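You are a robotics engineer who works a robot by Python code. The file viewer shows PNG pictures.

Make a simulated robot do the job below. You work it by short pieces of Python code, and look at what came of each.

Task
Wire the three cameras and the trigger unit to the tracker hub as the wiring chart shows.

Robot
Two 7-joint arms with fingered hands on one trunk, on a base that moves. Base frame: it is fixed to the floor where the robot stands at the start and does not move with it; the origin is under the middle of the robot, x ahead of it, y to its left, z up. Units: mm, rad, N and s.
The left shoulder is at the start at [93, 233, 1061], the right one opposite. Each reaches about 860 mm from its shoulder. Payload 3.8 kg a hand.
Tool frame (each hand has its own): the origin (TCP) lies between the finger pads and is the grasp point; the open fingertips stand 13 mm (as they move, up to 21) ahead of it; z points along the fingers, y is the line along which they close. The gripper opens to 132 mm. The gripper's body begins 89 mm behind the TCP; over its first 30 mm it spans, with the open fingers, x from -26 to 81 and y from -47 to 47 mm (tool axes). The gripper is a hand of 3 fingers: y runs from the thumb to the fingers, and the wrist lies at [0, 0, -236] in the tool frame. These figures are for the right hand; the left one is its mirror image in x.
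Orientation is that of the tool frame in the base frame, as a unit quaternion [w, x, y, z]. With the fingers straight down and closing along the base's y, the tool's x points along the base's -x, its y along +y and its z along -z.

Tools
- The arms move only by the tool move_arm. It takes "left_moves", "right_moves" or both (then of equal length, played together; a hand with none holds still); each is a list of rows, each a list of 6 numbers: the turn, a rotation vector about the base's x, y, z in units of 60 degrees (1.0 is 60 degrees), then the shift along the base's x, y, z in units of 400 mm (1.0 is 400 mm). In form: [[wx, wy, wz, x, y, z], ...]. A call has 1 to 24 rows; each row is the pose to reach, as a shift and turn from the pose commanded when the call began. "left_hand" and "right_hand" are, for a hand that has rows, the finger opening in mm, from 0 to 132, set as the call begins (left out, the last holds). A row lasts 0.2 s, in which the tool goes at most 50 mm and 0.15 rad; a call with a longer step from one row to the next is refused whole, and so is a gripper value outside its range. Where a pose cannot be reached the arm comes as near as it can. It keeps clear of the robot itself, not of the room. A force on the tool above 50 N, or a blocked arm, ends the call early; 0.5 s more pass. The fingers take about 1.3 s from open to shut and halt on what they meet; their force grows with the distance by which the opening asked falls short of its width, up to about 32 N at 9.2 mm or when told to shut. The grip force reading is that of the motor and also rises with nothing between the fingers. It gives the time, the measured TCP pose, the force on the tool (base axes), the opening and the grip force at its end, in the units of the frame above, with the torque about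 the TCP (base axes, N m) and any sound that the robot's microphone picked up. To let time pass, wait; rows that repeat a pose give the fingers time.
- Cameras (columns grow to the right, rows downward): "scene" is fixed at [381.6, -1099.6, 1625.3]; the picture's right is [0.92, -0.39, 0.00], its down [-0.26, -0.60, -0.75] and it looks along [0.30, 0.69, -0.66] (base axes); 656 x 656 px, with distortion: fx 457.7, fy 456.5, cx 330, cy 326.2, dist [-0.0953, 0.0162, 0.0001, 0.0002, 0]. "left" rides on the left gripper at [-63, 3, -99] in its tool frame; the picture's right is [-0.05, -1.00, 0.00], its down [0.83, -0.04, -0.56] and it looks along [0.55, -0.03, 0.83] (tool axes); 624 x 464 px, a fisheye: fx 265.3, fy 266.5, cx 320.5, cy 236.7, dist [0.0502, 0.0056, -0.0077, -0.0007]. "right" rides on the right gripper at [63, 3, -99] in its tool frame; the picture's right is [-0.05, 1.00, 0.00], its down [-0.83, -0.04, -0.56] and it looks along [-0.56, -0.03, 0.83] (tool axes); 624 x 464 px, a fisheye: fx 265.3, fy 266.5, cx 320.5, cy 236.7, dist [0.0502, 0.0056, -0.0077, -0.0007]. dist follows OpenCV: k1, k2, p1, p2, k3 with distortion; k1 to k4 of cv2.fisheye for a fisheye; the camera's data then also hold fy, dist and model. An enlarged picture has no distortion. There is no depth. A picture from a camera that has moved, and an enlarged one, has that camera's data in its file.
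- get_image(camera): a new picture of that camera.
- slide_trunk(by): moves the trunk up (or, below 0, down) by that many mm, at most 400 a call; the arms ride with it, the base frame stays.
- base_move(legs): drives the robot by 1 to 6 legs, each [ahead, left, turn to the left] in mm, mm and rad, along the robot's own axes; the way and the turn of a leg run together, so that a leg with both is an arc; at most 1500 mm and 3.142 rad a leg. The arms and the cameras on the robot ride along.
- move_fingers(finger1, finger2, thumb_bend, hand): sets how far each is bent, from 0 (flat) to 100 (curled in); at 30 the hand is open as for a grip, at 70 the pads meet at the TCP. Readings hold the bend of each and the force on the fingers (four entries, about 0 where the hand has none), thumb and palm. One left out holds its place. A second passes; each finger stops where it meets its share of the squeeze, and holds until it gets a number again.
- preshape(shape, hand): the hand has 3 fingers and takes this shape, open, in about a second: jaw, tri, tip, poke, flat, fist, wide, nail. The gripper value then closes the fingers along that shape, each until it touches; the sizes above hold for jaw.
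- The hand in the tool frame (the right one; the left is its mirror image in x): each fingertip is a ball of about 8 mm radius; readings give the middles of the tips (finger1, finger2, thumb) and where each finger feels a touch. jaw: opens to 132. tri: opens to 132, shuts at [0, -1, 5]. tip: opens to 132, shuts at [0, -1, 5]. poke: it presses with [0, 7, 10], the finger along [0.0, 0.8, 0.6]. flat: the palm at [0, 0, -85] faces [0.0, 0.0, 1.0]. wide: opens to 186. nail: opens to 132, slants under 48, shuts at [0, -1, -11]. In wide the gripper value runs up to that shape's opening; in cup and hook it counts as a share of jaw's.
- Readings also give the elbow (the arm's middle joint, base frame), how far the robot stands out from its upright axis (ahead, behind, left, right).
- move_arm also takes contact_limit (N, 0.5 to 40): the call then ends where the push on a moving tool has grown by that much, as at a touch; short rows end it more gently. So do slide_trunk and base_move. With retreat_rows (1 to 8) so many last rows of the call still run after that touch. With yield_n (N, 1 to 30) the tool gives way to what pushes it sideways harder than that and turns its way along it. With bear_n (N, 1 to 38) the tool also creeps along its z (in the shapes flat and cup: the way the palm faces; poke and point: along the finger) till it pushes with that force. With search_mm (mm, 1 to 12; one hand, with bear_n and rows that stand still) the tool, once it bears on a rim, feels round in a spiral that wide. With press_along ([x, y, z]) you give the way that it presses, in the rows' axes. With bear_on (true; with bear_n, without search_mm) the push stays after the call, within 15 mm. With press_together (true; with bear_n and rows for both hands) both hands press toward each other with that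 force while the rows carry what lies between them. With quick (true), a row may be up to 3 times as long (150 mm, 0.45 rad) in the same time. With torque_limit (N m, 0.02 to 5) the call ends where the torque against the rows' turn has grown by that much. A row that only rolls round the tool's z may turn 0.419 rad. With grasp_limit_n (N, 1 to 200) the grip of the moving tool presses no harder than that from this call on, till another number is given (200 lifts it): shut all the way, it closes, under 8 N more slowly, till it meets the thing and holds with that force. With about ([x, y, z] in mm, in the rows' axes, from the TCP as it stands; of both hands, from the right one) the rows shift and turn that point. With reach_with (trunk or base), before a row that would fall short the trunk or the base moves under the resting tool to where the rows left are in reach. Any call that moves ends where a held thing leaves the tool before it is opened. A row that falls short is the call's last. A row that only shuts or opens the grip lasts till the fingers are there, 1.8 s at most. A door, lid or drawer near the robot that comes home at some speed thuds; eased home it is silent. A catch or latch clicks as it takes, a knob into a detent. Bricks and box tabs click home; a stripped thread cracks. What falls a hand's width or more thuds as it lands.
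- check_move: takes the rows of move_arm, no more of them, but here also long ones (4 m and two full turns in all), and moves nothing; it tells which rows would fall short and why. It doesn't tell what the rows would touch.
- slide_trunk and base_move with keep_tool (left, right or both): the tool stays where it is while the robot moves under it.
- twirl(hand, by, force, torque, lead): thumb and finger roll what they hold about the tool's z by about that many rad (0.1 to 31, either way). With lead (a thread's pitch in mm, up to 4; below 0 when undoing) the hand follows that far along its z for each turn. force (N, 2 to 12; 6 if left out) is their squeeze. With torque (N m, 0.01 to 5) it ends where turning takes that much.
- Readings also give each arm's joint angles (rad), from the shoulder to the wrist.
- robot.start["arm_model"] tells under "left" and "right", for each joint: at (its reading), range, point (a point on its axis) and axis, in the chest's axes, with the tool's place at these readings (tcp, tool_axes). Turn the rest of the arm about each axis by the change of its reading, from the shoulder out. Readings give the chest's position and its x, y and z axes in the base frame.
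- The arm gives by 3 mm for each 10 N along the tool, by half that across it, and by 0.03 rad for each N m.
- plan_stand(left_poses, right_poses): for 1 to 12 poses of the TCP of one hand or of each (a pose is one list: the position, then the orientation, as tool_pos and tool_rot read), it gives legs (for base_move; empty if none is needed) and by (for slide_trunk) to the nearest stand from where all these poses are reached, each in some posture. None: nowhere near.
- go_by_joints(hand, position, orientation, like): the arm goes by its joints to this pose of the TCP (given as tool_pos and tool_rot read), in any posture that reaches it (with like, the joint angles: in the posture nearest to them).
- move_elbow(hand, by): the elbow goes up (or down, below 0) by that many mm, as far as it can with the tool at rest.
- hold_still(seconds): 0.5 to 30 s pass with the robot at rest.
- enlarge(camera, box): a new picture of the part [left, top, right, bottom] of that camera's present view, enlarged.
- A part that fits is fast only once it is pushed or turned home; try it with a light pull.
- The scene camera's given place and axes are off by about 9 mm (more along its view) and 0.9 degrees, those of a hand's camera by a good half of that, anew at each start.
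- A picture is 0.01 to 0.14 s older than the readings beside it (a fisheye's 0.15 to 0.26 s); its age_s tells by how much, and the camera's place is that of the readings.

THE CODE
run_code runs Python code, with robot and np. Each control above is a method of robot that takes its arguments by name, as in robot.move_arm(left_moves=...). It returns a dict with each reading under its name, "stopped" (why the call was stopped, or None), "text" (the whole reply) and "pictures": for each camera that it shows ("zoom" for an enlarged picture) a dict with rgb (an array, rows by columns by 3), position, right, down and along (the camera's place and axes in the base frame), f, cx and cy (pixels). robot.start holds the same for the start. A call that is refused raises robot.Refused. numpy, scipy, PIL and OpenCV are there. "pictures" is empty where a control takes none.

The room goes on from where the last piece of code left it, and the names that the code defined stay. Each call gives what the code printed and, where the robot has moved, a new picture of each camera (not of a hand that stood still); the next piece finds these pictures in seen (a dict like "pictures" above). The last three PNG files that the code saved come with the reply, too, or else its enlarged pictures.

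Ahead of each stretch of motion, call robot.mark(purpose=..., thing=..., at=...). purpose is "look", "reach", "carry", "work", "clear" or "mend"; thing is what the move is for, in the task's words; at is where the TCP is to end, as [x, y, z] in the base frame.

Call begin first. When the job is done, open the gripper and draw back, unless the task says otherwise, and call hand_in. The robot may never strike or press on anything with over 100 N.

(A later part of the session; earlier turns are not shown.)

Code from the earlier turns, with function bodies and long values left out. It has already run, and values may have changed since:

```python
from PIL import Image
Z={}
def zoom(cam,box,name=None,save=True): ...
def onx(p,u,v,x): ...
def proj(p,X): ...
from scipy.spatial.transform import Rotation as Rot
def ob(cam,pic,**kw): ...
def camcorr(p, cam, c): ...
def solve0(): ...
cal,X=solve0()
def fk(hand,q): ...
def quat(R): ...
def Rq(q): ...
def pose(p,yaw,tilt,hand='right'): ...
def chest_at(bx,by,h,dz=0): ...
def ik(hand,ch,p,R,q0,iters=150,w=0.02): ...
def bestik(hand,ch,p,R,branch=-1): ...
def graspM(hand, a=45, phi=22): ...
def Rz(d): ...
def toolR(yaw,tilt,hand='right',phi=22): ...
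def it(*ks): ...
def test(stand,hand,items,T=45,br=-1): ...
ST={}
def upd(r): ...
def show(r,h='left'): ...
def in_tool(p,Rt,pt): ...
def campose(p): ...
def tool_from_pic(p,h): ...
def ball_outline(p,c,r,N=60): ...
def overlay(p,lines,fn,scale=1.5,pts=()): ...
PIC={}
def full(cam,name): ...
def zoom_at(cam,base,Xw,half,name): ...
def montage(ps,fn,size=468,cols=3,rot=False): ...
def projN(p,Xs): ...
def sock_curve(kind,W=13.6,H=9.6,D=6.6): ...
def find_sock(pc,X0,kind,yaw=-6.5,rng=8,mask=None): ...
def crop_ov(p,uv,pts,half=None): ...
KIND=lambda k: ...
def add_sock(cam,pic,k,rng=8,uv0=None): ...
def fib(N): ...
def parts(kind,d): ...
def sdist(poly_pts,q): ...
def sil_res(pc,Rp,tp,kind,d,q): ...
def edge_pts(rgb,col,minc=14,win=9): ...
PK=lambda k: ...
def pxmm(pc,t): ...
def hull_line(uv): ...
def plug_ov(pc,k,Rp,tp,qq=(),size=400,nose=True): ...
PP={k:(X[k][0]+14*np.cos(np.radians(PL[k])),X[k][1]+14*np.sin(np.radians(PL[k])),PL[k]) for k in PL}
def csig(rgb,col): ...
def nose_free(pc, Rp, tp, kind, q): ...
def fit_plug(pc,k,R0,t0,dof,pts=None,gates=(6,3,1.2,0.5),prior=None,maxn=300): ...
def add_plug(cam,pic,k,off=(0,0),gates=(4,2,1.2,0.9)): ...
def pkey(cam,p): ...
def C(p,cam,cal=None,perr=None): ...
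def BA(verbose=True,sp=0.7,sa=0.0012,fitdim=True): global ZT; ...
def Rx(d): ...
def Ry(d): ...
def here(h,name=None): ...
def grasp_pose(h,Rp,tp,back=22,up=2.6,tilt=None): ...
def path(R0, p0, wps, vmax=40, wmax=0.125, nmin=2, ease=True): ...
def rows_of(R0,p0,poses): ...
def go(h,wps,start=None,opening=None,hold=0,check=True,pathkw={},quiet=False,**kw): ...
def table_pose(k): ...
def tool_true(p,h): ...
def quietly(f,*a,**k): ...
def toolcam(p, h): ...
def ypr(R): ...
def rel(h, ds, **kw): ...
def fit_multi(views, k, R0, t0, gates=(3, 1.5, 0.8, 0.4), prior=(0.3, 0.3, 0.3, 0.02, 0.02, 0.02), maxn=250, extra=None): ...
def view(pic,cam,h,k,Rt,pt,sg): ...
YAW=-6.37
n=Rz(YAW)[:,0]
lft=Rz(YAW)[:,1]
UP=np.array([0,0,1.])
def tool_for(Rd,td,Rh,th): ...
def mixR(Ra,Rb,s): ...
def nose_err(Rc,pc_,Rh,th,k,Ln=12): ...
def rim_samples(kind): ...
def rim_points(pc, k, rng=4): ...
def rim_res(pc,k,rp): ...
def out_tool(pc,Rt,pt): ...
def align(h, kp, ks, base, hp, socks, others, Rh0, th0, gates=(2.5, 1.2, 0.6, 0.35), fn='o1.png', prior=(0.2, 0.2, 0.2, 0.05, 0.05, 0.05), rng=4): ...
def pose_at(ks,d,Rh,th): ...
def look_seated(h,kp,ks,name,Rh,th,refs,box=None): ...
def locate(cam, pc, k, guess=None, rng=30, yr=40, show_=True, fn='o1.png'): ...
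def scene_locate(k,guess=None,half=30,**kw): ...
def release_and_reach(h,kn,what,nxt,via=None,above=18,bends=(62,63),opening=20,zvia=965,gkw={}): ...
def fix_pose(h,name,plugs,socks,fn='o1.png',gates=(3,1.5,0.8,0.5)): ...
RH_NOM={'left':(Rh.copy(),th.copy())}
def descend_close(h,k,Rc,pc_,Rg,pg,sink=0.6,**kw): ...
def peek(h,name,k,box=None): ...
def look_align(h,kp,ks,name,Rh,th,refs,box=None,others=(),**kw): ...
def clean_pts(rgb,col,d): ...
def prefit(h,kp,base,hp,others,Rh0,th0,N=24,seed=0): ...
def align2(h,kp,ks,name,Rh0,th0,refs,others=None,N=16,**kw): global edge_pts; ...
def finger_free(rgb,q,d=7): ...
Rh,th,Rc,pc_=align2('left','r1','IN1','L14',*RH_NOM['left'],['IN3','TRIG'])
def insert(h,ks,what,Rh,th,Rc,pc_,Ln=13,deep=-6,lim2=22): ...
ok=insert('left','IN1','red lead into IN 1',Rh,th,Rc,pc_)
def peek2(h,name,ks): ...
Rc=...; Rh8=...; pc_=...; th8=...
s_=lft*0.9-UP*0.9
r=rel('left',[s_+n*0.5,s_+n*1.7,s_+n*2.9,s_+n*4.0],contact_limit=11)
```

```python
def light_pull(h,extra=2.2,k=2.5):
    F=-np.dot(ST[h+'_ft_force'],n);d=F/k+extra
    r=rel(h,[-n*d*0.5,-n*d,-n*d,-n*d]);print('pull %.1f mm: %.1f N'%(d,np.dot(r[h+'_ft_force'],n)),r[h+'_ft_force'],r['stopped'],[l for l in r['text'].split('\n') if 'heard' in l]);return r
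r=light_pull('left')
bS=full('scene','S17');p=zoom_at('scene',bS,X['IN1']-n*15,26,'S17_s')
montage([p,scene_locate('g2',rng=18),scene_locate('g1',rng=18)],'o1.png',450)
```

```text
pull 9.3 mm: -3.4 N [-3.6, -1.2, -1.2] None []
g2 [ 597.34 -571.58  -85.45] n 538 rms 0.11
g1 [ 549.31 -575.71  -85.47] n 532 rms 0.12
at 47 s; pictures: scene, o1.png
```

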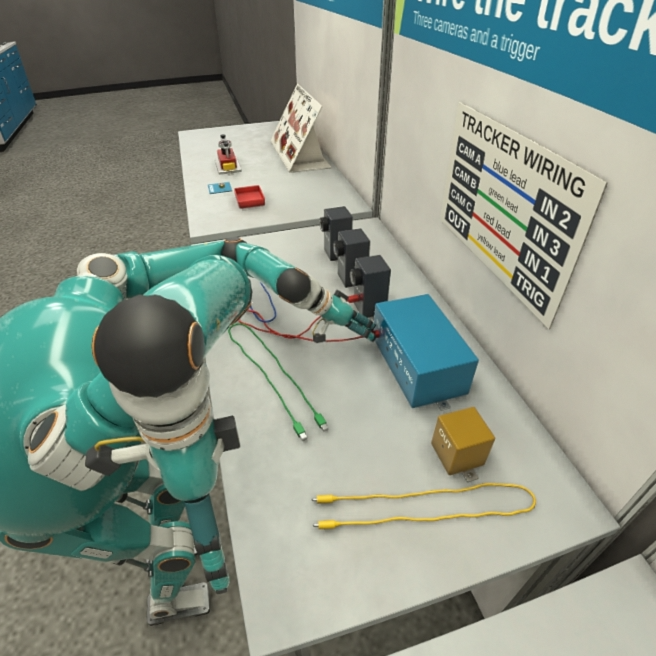

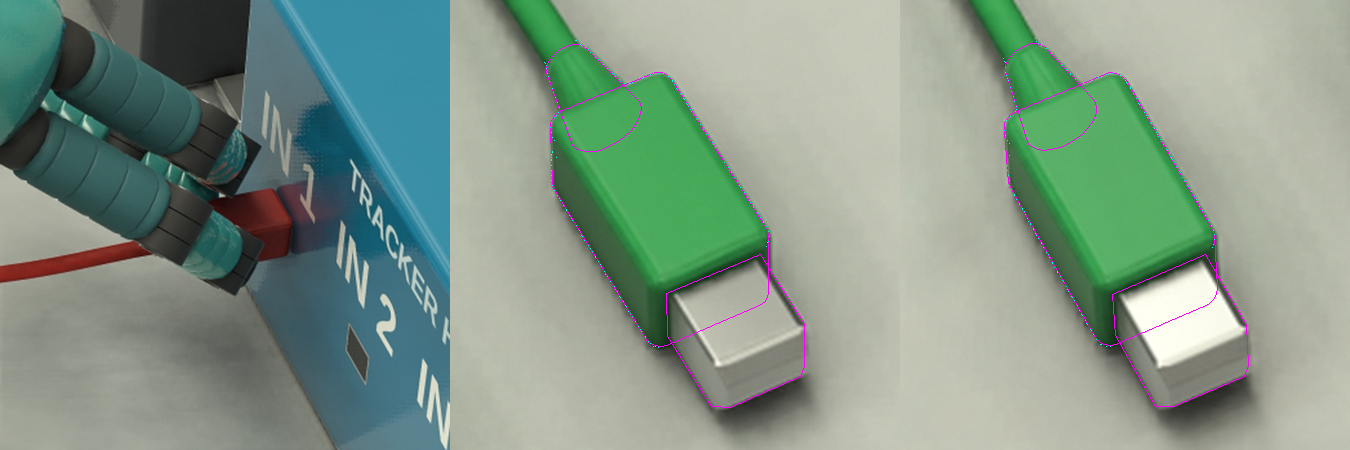

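```python
r=rel('left',[-n*3.5]*3);show(r)
bS=full('scene','S17');p=zoom_at('scene',bS,X['IN1']-n*15,26,'S17_s')
```

```text
t 48.0 stopped None
  tool_pos [790.0, -392.2, 914.0];  tool_rot [0.124, 0.906, 0.134, 0.382];  ft_force [2.6, -3.6, -0.7];  moment [-0.06, -0.04, -0.11];  grip_width 5.4;  finger_force 32.0;  bend [66.0, 77.0, 68.0];  finger forces [21.0, 0.0, 0.0, 0.0, 26.5, 0.0];  fingertips [[-12.4, 15.9, 5.9], [12.2, -6.2, -1.0], [0.1, -8.8, 2.0]];  joint angles [1.766, 0.761, -0.944, 1.773, 0.663, -1.552, 0.079];  elbow [556.7, -79.1, 1002.9];
   ["left joints allow a turn about the tool's z of: [3.84, -4.189]", 'robot x, y, heading: [126.2, -363.5, -0.11]', 'chest position: [169.9, -370.0, 1048.3]']
at 48 s; pictures: scene, 200_zoom.png
```

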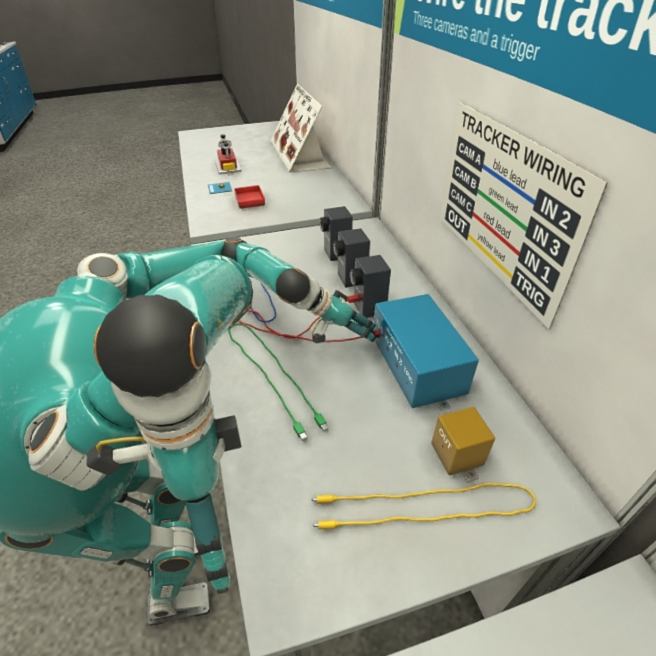

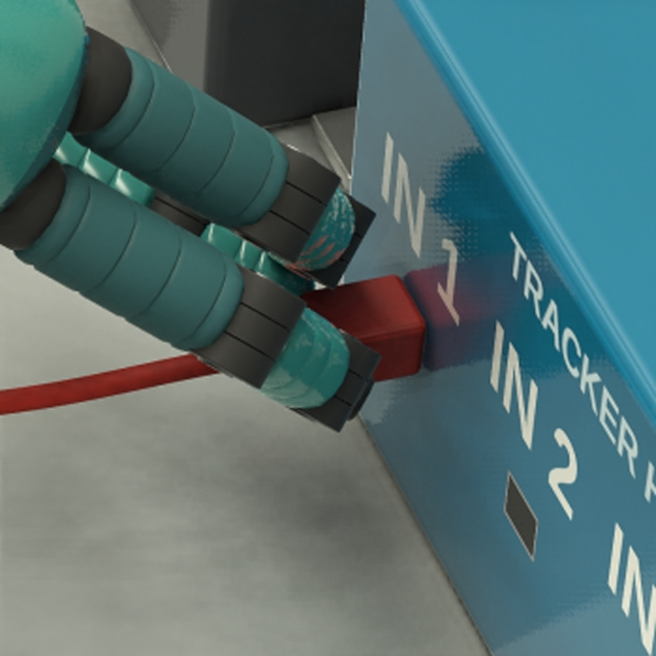

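```python
def light_pull(h):
    F=-np.dot(ST[h+'_ft_force'],n);d=max(3,0.8*F-1.6)
    r=rel(h,[-n*d*0.5,-n*d,-n*d,-n*d]);print('pull %.1f mm: %.1f N'%(d,np.dot(r[h+'_ft_force'],n)),r[h+'_ft_force'],r['stopped'],[l for l in r['text'].split('\n') if 'heard' in l]);return r
def release(h,what,bends=(62,63)):
    R0,p0,_=here(h);p1=p0-n*26+[0,0,24]
    robot.mark(purpose='clear',thing=what,at=[float(v) for v in p1])
    r=upd(robot.move_fingers(hand=h,**{'finger1':bends[0],'thumb_bend':bends[1]}));print('open',r[h+'_fingertips'],r[h+'_ft_force'],r[h+'_finger forces'])
    R0,p0,_=here(h);p1=p0-n*26+[0,0,24]
    r=upd(robot.move_arm(**{h+'_moves':rows_of(R0,p0,[(R0,p0-n*7+[0,0,8]),(R0,p1)])}))
    assert not r['stopped'],r['stopped']
    return R0,p1
def reach(h,kn,nxt,R0,p1,via=None,above=18,opening=20,zvia=965,gkw={}):
    Rg,pg=grasp_pose(h,*table_pose(kn),**gkw)
    robot.mark(purpose='reach',thing=nxt,at=[float(v) for v in pg])
    pe=pg+[0,0,above];mid=(p1+pe)/2-n*15;mid[2]=zvia
    wps=via(R0,p1,Rg,pe) if via else [(mixR(R0,Rg,0.5),mid),(Rg,pe+[0,0,25]-Rz(PP[kn][2])[:,0]*8)]
    return go(h,wps+[(Rg,pe)],start=(R0,p1),opening=opening,hold=2,pathkw=dict(vmax=38,wmax=0.125))
GK=dict(back=22,up=3.3)
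R0,p1=release('left','red lead in IN 1')
r=reach('left','g2','green lead, first plug',R0,p1,zvia=955,gkw=GK)
Rc,pc_,(Rp,tp)=fix_pose('left','L18',['g2','g1'],['IN3','IN2'])
Rg,pg=grasp_pose('left',Rp,tp,**GK);print(pg-pc_,np.degrees(Rot.from_matrix(Rg@Rc.T).as_rotvec()))
```

```text
open [[-12.1, 21.4, 6.7], [11.5, -13.9, -5.2], [-0.4, -22.7, 3.5]] [-0.8, 0.3, -0.1] [0.0, 0.0, 0.1, 0.0, 0.0, 0.1]
t 53.4 stopped None
  tool_pos [597.5, -551.4, 893.5];  tool_rot [0.319, 0.774, -0.484, 0.253];  ft_force [0.0, 0.4, -1.3];  moment [0.03, 0.03, -0.01];  grip_width 19.8;  finger_force 0.0;  bend [64.0, 64.0, 64.0];  finger forces [0.0, 0.0, 0.0, 0.1, 0.0, 0.1];  fingertips [[-12.4, 17.7, 6.3], [12.5, 17.9, 4.7], [0.0, -19.3, 3.2]];  joint angles [1.693, 0.712, -0.941, 1.894, 1.288, -1.018, -1.091];  elbow [553.1, -87.9, 971.8];
   ["left joints allow a turn about the tool's z of: [1.92, -4.887]", 'robot x, y, heading: [126.1, -363.5, -0.11]', 'chest position: [169.4, -369.7, 1048.1]']
pose err [-0.72 -0.53 -0.2 ] [ 0.02 -0.02 -0.  ] sd [0.35 0.29 0.13] plug err [ 0.14 -0.   -0.08 -0.03  0.05 -0.03] [(158, 0.13), (180, 0.13)] [('IN3', 56, 0.14), ('IN2', 29, 0.26)]
[  1.56   1.16 -15.06] [ 0.14 -0.03 -0.31]
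at 53 s; pictures: scene, left, o1.png
```

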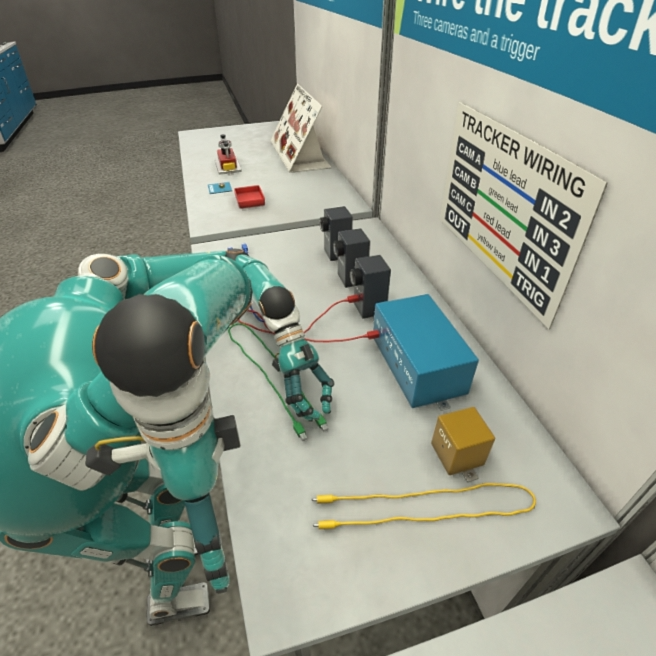

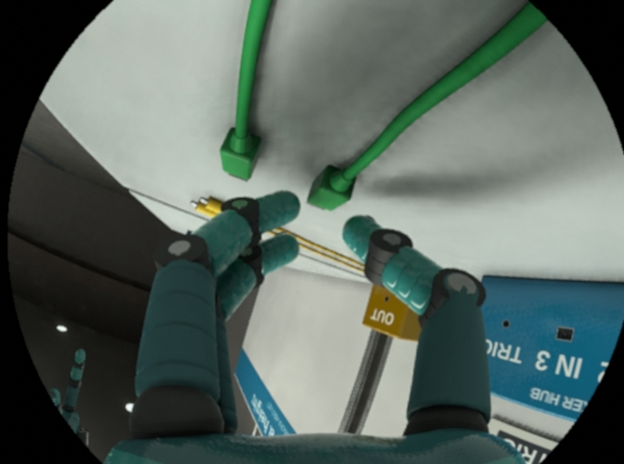

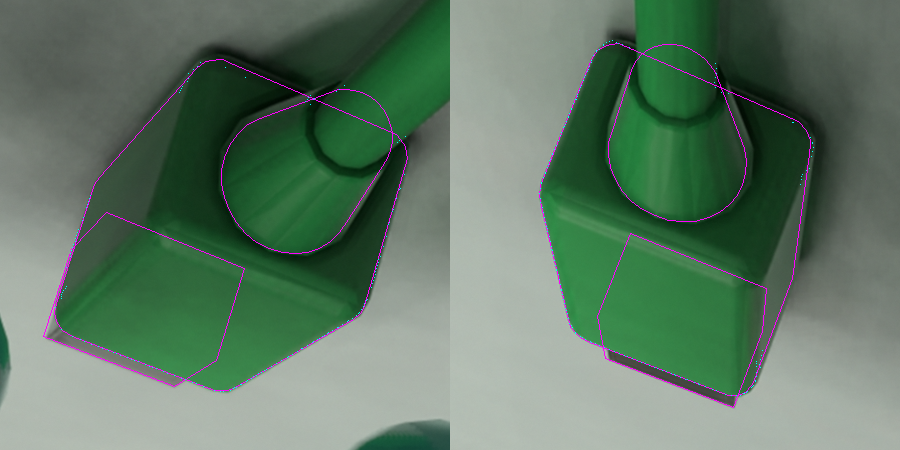

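```python
RH_NOM['left']=(Rh.copy(),th-Rh[:,0]*1.0)
r=descend_close('left','g2',Rc,pc_,Rg,pg)
R1_,p1_=peek('left','L19','g2')
```

```text
down None [0.3, -0.1, 1.4] [0.0, 0.1, 0.0, 0.0, 1.6, 0.0]
t 56.0 stopped None
  tool_pos [599.3, -548.2, 878.0];  tool_rot [0.321, 0.772, -0.488, 0.251];  ft_force [0.2, -0.3, 2.1];  moment [0.01, 0.04, 0.03];  grip_width 7.9;  finger_force 13.9;  bend [66.0, 76.0, 67.0];  finger forces [18.8, 0.1, 0.1, 0.0, 21.9, 0.0];  fingertips [[-11.7, 14.7, 5.4], [12.7, -3.5, -0.6], [-0.1, -8.4, 0.6]];  joint angles [1.665, 0.712, -0.951, 1.887, 1.279, -0.997, -1.121];  elbow [548.7, -85.0, 967.4];
   ["left joints allow a turn about the tool's z of: [1.92, -4.887]", 'robot x, y, heading: [126.1, -363.5, -0.11]', 'chest position: [169.5, -369.6, 1048.1]']
at 56 s; pictures: scene, left, o1.png
```

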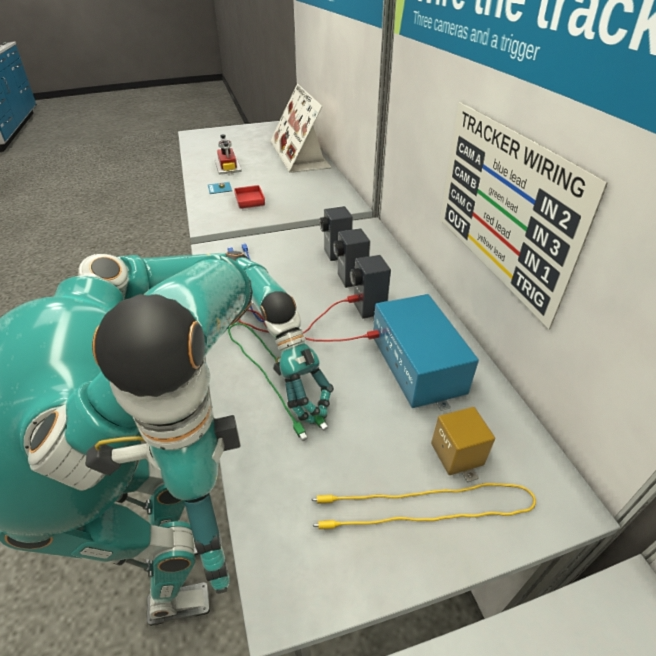

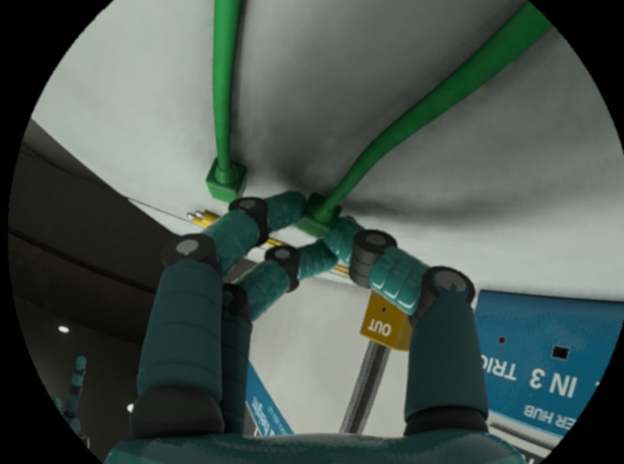

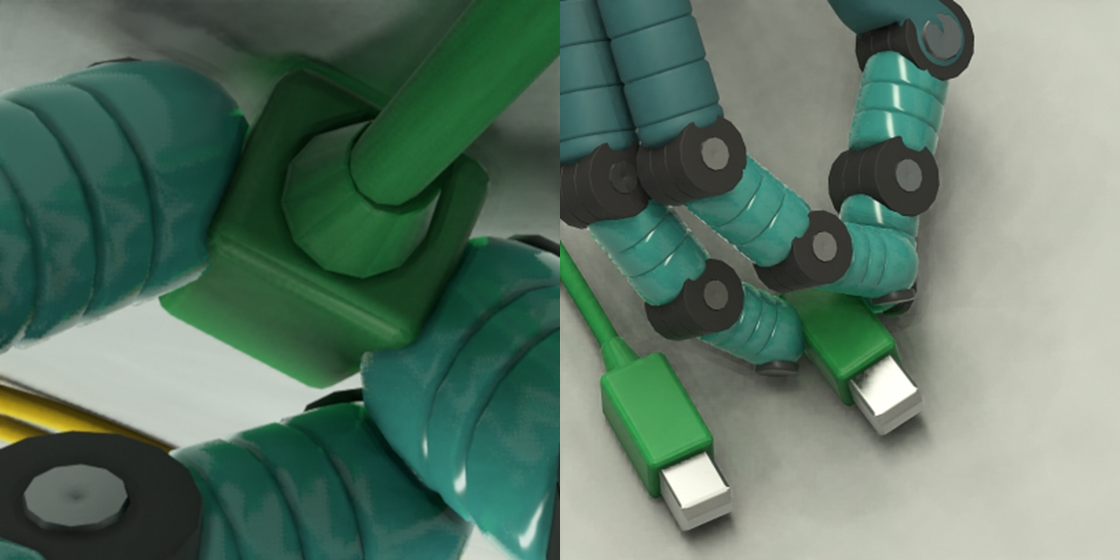

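```python
Rh,th=RH_NOM['left']
Rt,pt=pose_at('B',28,Rh,th);pt=pt+[0,0,2];print(pt)
robot.mark(purpose='carry',thing='green lead, plug for CAM B',at=[float(v) for v in pt])
wps=[(R1_,p1_+[0,0,18]),(mixR(R1_,Rt,0.12),p1_+[10,28,65]),(mixR(R1_,Rt,0.55),np.array([680,-340,985])),(mixR(R1_,Rt,0.9),np.array([728,-170,960])),(Rt,pt-n*26+[0,-4,8]),(Rt,pt)]
r=go('left',wps,start=(R1_,p1_),hold=2,pathkw=dict(vmax=36,wmax=0.12))
def look_align(h,kp,ks,name,Rh,th,refs,box=None,others=None,**kw):
    R1_,p1_,b=here(h,name);zoom(h,box or ([272,183,352,263] if h=='left' else BOXR),name+'_f');bS=full('scene','S'+name);zoom_at('scene',bS,X[ks]-n*30,28,name+'_s')
    for k in refs: zoom_at(h,b,X[k],39,name+'_'+k)
    return align2(h,kp,ks,name,Rh,th,refs,others,**kw)
Rh,th,Rc,pc_=look_align('left','g2','B','L20',Rh,th,[]);print([Rh.T@(np.array(c)-th) for c in ST['left_fingertips']])
```

```text
[ 795.12 -100.18  919.  ]
t 60.4 stopped None
  tool_pos [795.8, -99.4, 917.0];  tool_rot [0.119, 0.905, 0.137, 0.384];  ft_force [0.0, -0.2, 0.2];  moment [-0.02, 0.02, 0.0];  grip_width 7.1;  finger_force 14.5;  bend [66.0, 75.0, 67.0];  finger forces [10.2, 0.0, 0.0, 0.1, 11.7, 0.0];  fingertips [[-11.7, 14.7, 5.4], [11.8, -2.5, 1.1], [-0.3, -10.3, 3.0]];  joint angles [1.288, 1.552, -0.634, 1.967, 1.033, -1.052, -0.253];  elbow [410.0, 135.6, 1053.1];
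   ["left joints allow a turn about the tool's z of: [2.793, -5.934]", 'robot x, y, heading: [126.1, -363.5, -0.11]', 'chest position: [170.1, -369.6, 1048.6]']
starts [(np.float64(95.4), [3.1, -0.3, 2.9]), (np.float64(95.3), [3.1, -0.3, 2.8]), (np.float64(95.3), [3.1, -0.3, 2.8]), (np.float64(95.1), [3.0, -0.3, 2.6])]
nose-socket [-17.53   2.69   2.64] sd [0.3  0.47 0.14] ypr err [ 3.54 -0.09  3.25] | moved in hand [-0.03 -0.02  0.  ] [0.13 0.07 0.01] | pose err [ 0.21  0.09 -0.33]
  rms [(253, 0.08), (247, 0.1)] [('B', 17, 0.46)] [-0.02 -0.12 -0.17]
[array([-20.43, -14.7 ,   3.67]), array([-11.8 ,  10.99,  15.17]), array([-19.88,  12.87,   3.25])]
at 60 s; pictures: scene, left, o1.png
```

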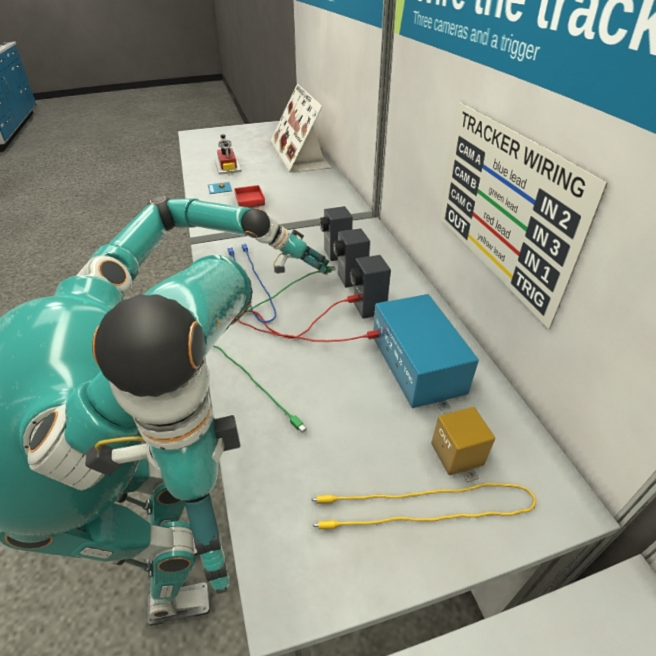

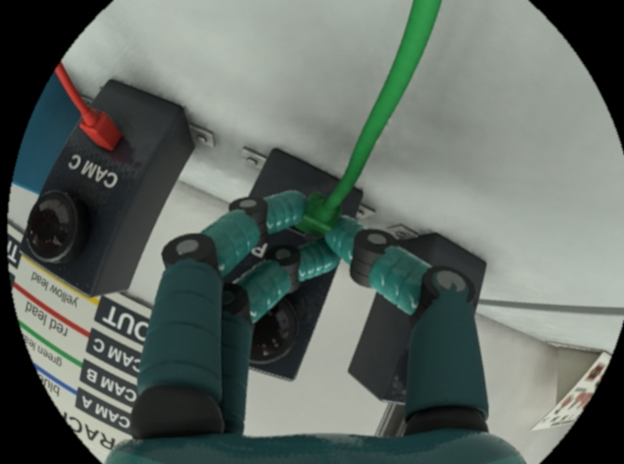

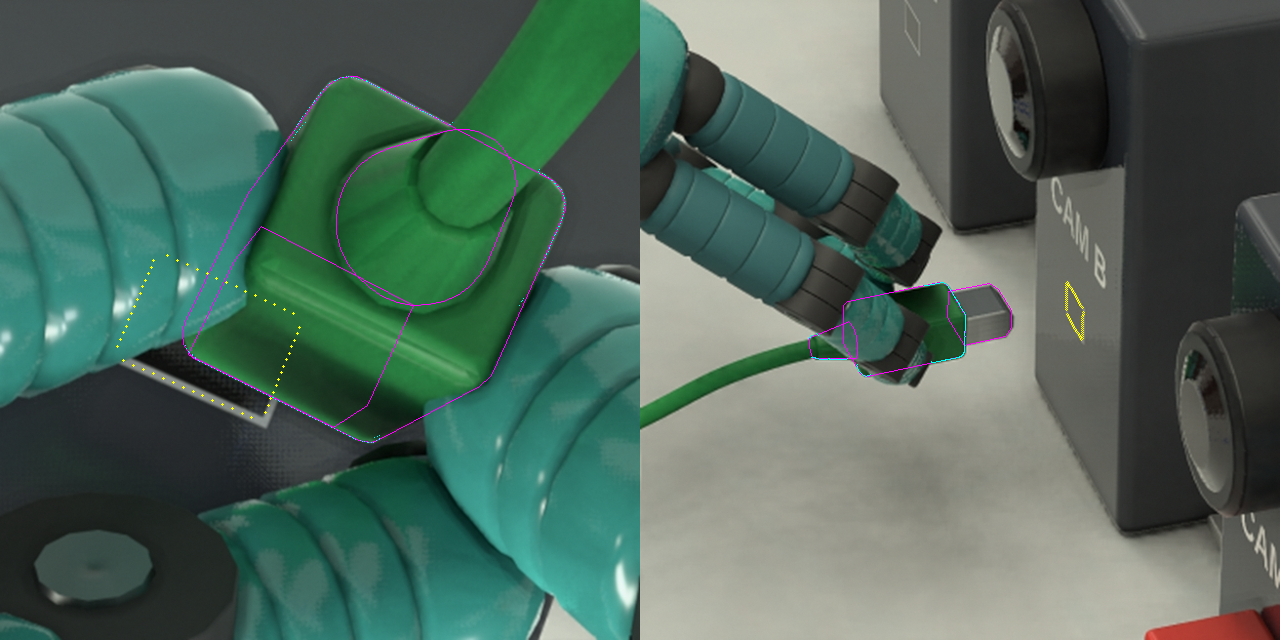

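```python
ok=insert('left','B','green lead into CAM B',Rh,th,Rc,pc_,deep=-9.5,lim2=25);print(ok)
peek2('left','L21','B')
```

```text
enter stopped in row 7 (left hand): the force on the tool changed by as much as was asked; the commanded pose now lies on the row's line, as far along as the tool got [-2.7, 0.7, 0.2] None
t 62.9 stopped stopped in row 7 (left hand): the force on the tool changed by as much as was asked; the commanded pose now lies on the row's line, as far along as the tool got
  tool_pos [814.9, -103.3, 913.5];  tool_rot [0.157, 0.908, 0.116, 0.371];  ft_force [-2.7, 0.7, 0.2];  moment [-0.01, 0.01, -0.03];  grip_width 5.9;  finger_force 31.9;  bend [67.0, 77.0, 67.0];  finger forces [22.9, 0.0, 0.0, 0.1, 28.6, 0.0];  fingertips [[-12.0, 12.5, 4.1], [12.7, -6.8, -0.4], [-0.3, -10.3, 3.0]];  joint angles [1.316, 1.541, -0.668, 1.859, 1.154, -0.941, -0.394];  elbow [414.7, 132.7, 1051.4];
   ["left joints allow a turn about the tool's z of: [2.618, -5.934]", 'robot x, y, heading: [126.2, -363.5, -0.111]', 'chest position: [170.0, -368.8, 1046.5]', "stopped in row 7 (left hand): the force on the tool changed by as much as was asked; the commanded pose now lies on the row's line, as far along as the tool got"]
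False
at 63 s; pictures: scene, left, o1.png
```

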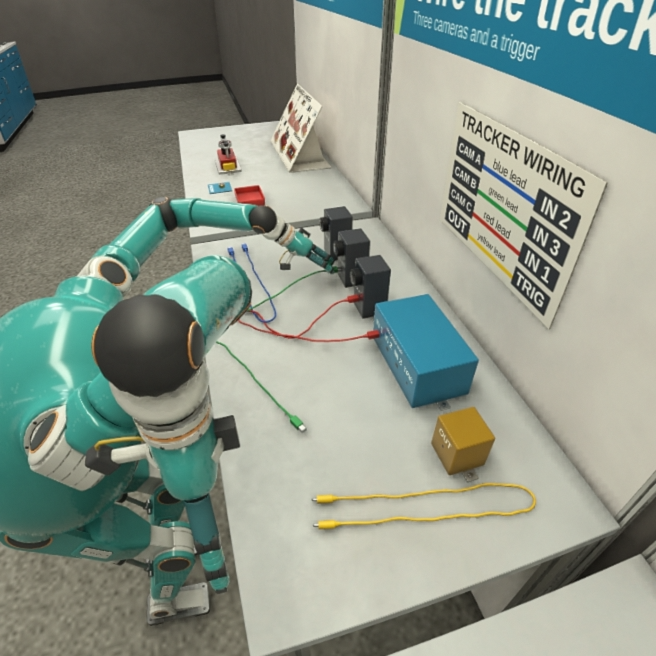

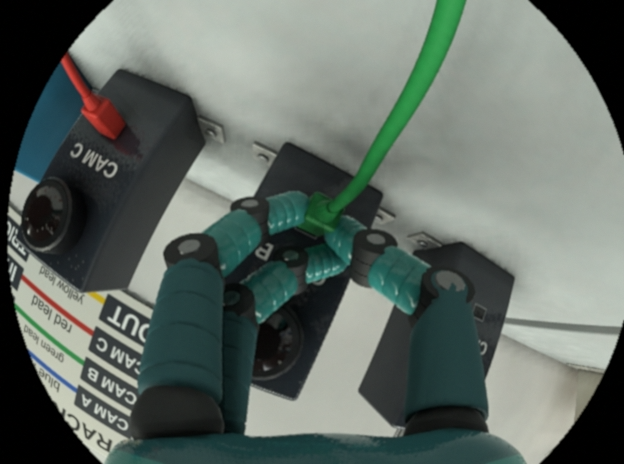

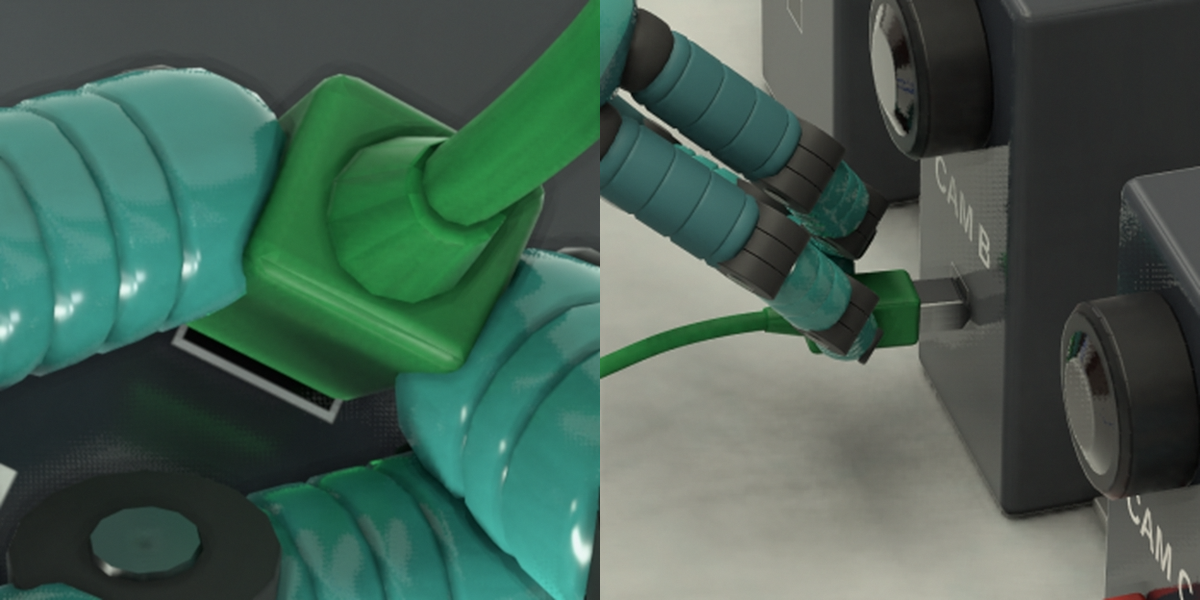

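```python
zoom_at('left',PIC['L21'],X['A'],39,'L21_A')
Rh8,th8,Rc,pc_=align2('left','g2','B','L21',Rh,th-Rh[:,0]*0.7,['A']);print([Rh8.T@(np.array(c)-th8) for c in ST['left_fingertips']])
print(Rh.T@(th8-th),ypr(Rh.T@Rh8));print('tool vs plan',Rz(YAW).T@(pc_-pose_at('B',13,Rh,th)[1]))
```

```text
starts [(np.float64(85.1), [-3.5, 1.7, -0.9]), (np.float64(84.7), [-3.8, 1.9, -1.2]), (np.float64(84.7), [-3.8, 1.8, -1.1]), (np.float64(84.6), [-3.8, 1.9, -1.2])]
nose-socket [ 0.47 -3.13 -0.9 ] sd [0.28 0.35 0.14] ypr err [-4.46  2.17 -1.07] | moved in hand [-0.4  -0.28  0.05] [-0.16  0.27 -0.52] | pose err [-0.21  0.15  0.36]
  rms [(217, 0.05), (280, 0.14)] [('B', 17, 0.05), ('A', 50, 0.13)] [-0.03 -0.15 -0.21]
[array([-20.32, -13.22,   3.33]), array([-13.88,  15.2 ,  15.72]), array([-19.96,  12.42,   3.54])]
[-0.98 -0.98 -0.74] [-4.02  1.98 -1.08]
tool vs plan [ 1.57 -1.01  0.4 ]
at 63 s; pictures: o1.png
```

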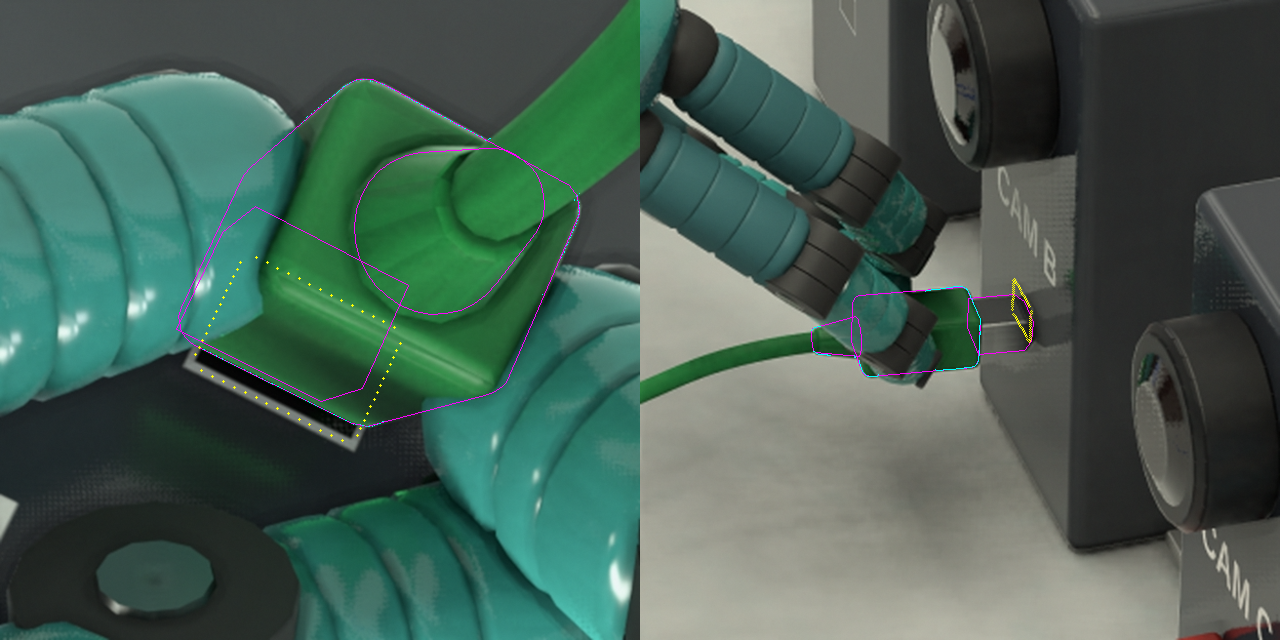

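```python
Rh,th=Rh8,th8
Rt,pt=pose_at('B',17.5,Rh,th)
robot.mark(purpose='mend',thing='green lead into CAM B',at=[float(v) for v in pt])
poses=[(Rc,pc_-n*3)]+path(Rc,pc_-n*3,[(Rt,pt)],vmax=4,wmax=0.05,ease=False);poses+=[poses[-1]]*2
r=upd(robot.move_arm(left_moves=rows_of(Rc,pc_,poses)));show(r)
Rh,th,Rc,pc_=look_align('left','g2','B','L22',Rh,th,['A']);print([Rh.T@(np.array(c)-th) for c in ST['left_fingertips']],ypr(Rh8.T@Rh),Rz(YAW).T@(pc_-pt))
```

```text
t 64.0 stopped None
  tool_pos [810.2, -101.6, 915.4];  tool_rot [0.142, 0.895, 0.146, 0.397];  ft_force [0.8, -0.3, 0.3];  moment [0.0, 0.02, -0.03];  grip_width 4.7;  finger_force 14.5;  bend [67.0, 76.0, 68.0];  finger forces [10.7, 0.0, 0.0, 0.0, 12.2, 0.0];  fingertips [[-12.0, 12.5, 4.1], [11.7, -4.2, 0.2], [-0.9, -11.6, 4.2]];  joint angles [1.295, 1.541, -0.663, 1.932, 1.002, -0.977, -0.22];  elbow [414.3, 131.9, 1044.1];
   ["left joints allow a turn about the tool's z of: [2.967, -5.934]", 'robot x, y, heading: [126.1, -363.5, -0.11]', 'chest position: [170.3, -368.8, 1046.5]']
starts [(np.float64(86.8), [0.4, -1.1, -2.4]), (np.float64(86.5), [0.4, -0.9, -2.5]), (np.float64(86.5), [0.8, -0.8, -2.5]), (np.float64(86.4), [0.3, -1.1, -2.7])]
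nose-socket [-2.73  0.04  0.04] sd [0.31 0.52 0.15] ypr err [ 0.37 -0.89 -2.73] | moved in hand [-0.44 -0.07  0.07] [-0.1   0.26  0.06] | pose err [-0.3   0.6   0.91]
  rms [(222, 0.06), (272, 0.13)] [('B', 16, 0.68), ('A', 8, 0.98)] [0.01 0.08 0.12]
[array([-20.48, -13.82,   3.38]), array([-13.14,  11.17,  16.68]), array([-19.69,  12.7 ,   3.11])] [ 0.49 -0.79 -2.55] [ 1.66 -0.59  0.18]
at 64 s; pictures: scene, left, o1.png
```

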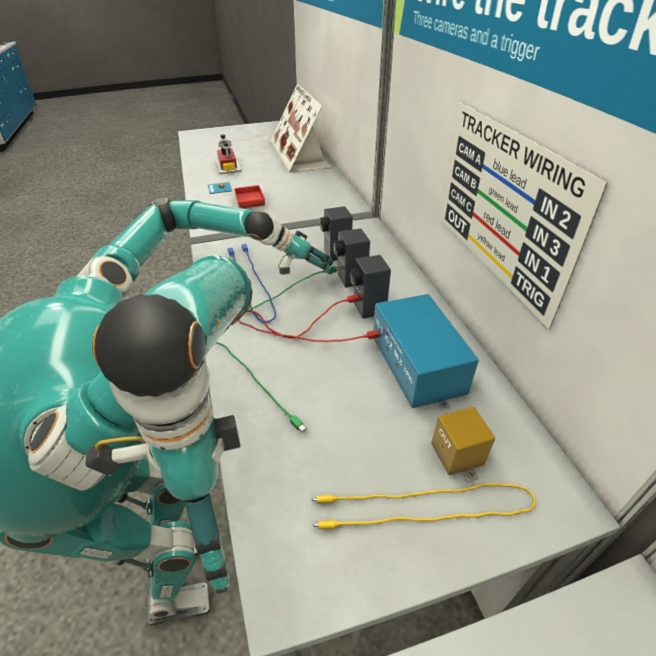

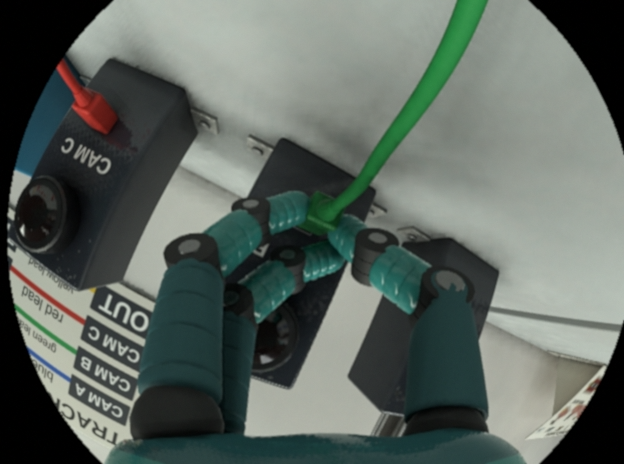

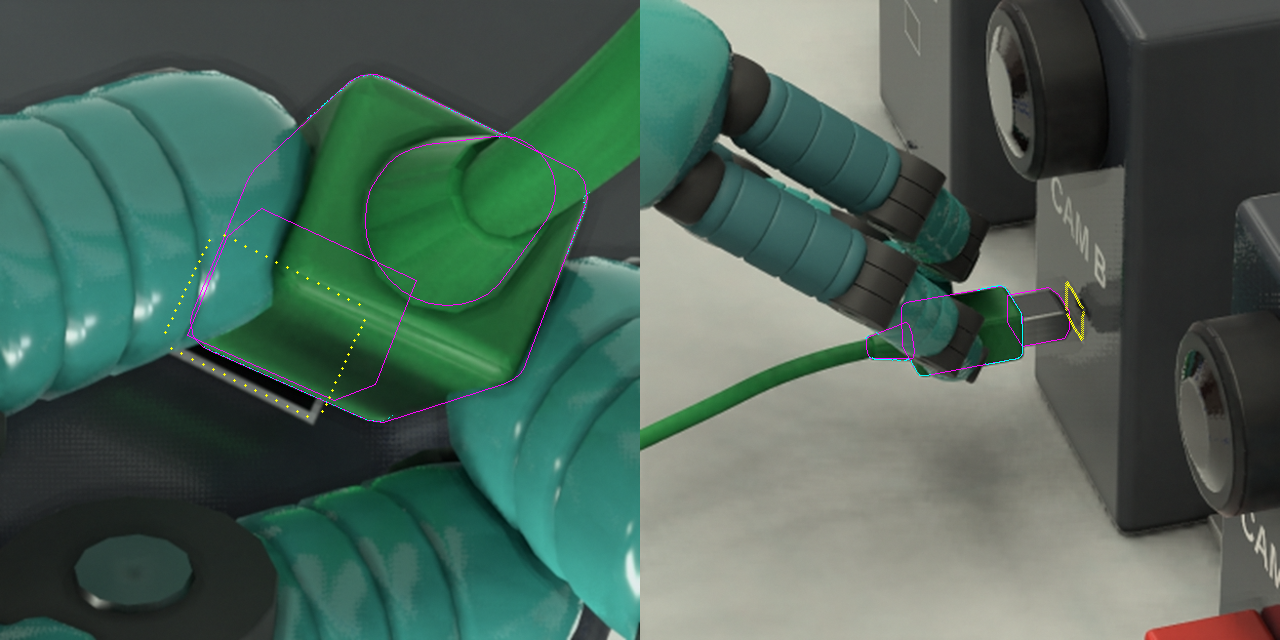

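```python
def insert2(h,ks,what,Rh,th,Rc,pc_,Ln=13,deep=-9.5,lim2=25,enter=5.5):
    # shift only until the nose is in, then square the hand while pressing home
    e=nose_err(Rc,pc_,Rh,th,ks,Ln);side=-e[1]*lft-e[2]*UP;d=enter-e[0]
    robot.mark(purpose='work',thing=what,at=[float(v) for v in pose_at(ks,0,Rh,th)[1]])
    N=max(3,int(np.ceil(d/2.5)));ds=[side+n*d*s for s in np.linspace(0,1,N+1)[1:]]
    r=rel(h,ds,contact_limit=7);print('enter',r['stopped'],r[h+'_ft_force'])
    if r['stopped'] or -np.dot(r[h+'_ft_force'],n)>5.5: show(r,h);return False
    p0=pc_+ds[-1];Ra,pb=pose_at(ks,Ln-enter-2,Rh,th);_,pd=pose_at(ks,deep,Rh,th)
    N=int(np.ceil(np.linalg.norm(pd-pb)/2.4));poses=[(Ra,pb+(pd-pb)*s) for s in np.linspace(0,1,N+1)]
    r=upd(robot.move_arm(**{h+'_moves':rows_of(Rc,p0,poses)},contact_limit=lim2));show(r,h)
    return 'snap' in r['text']
ok=insert2('left','B','green lead into CAM B',Rh,th,Rc,pc_);print(ok)
peek2('left','L23','B')
```

```text
enter None [-3.0, -0.2, -0.4]
t 67.4 stopped None
  tool_pos [827.8, -104.9, 914.9];  tool_rot [0.118, 0.903, 0.135, 0.391];  ft_force [-19.1, 1.1, 0.7];  moment [0.01, 0.1, -0.09];  grip_width 5.6;  finger_force 32.1;  bend [67.0, 77.0, 67.0];  finger forces [25.8, 0.1, 0.0, 0.0, 32.3, 0.0];  fingertips [[-12.0, 12.5, 4.1], [12.4, -6.3, -0.6], [-0.3, -11.8, 3.3]];  joint angles [1.37, 1.463, -0.693, 1.845, 1.002, -1.051, -0.312];  elbow [433.9, 118.9, 1037.0];
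   ["left joints allow a turn about the tool's z of: [2.793, -5.934]", 'robot x, y, heading: [126.0, -363.5, -0.11]', 'chest position: [167.5, -369.5, 1047.1]', 'heard: snap']
True
at 67 s; pictures: scene, left, o1.png
```

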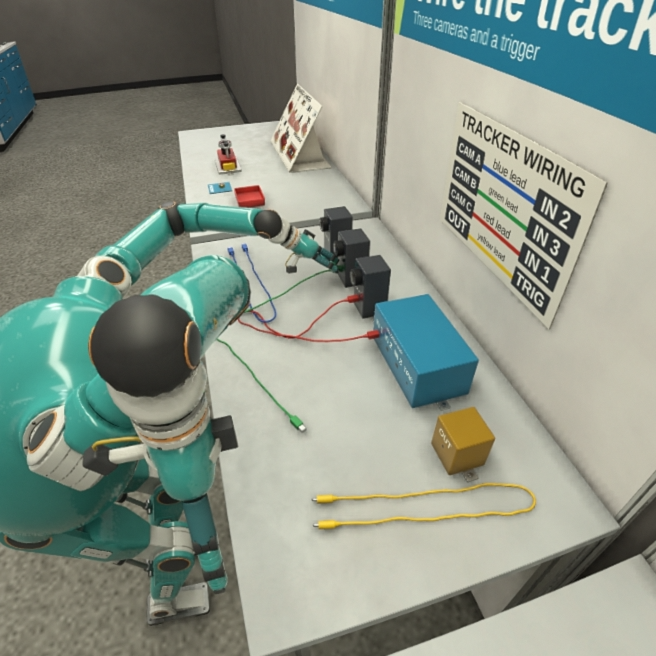

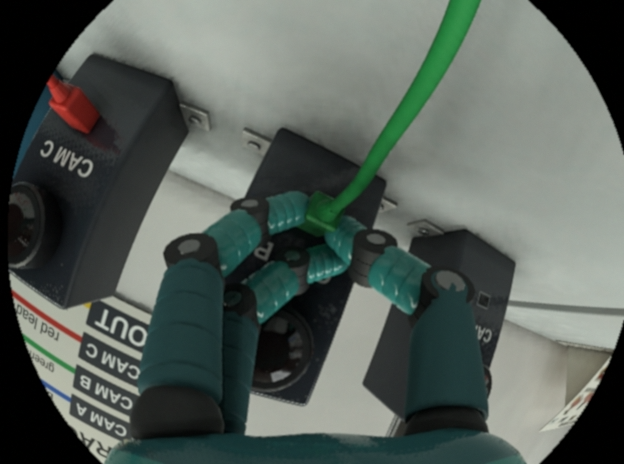

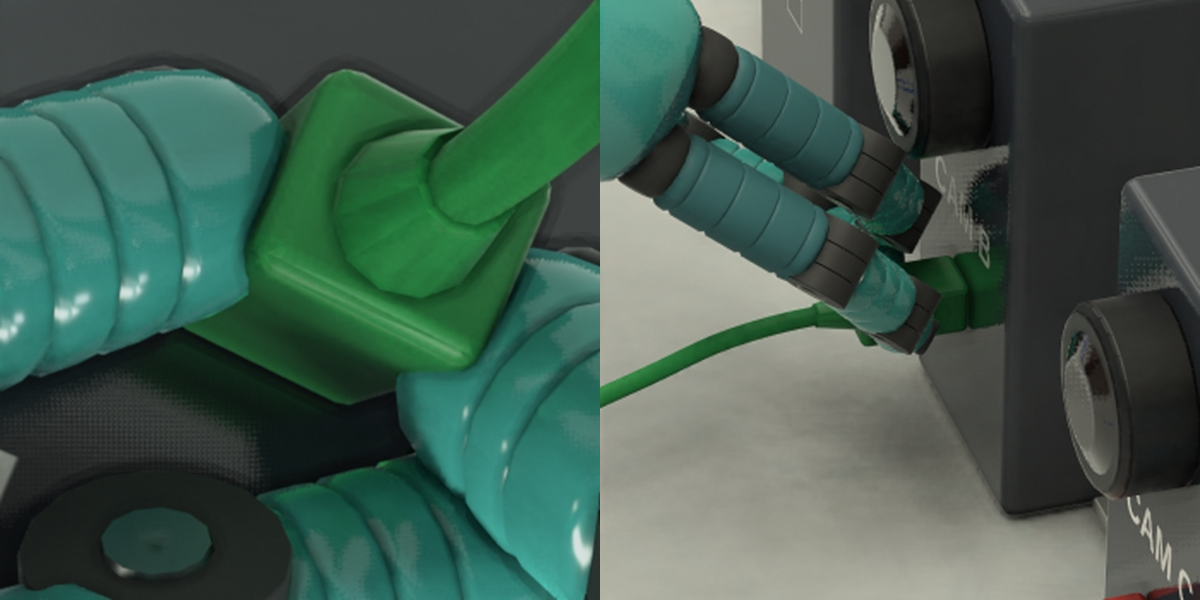

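```python
r=light_pull('left')
bS=full('scene','S24');p=zoom_at('scene',bS,X['B']-n*15,26,'S24_s')
PP['b1']=(586,190,88);PP['b2']=(633,190,88)
montage([p,scene_locate('b1',rng=30,yr=24),scene_locate('b2',rng=24,yr=24),scene_locate('g1',(545,-550,-75),rng=30)],'o1.png',450,2)
Image.fromarray(zoom('scene',[200,230,390,440],'S24_all')['rgb']).resize((984,984),Image.BICUBIC).save('o2.png')
```

```text
pull 13.7 mm: 6.7 N [6.6, -1.0, -0.5] None []
b1 [587.01 184.1   87.96] n 301 rms 0.21
b2 [634.08 187.47  85.97] n 290 rms 0.2
g1 [ 553.28 -556.52  -73.37] n 548 rms 0.11
at 68 s; pictures: scene, o1.png, o2.png
```

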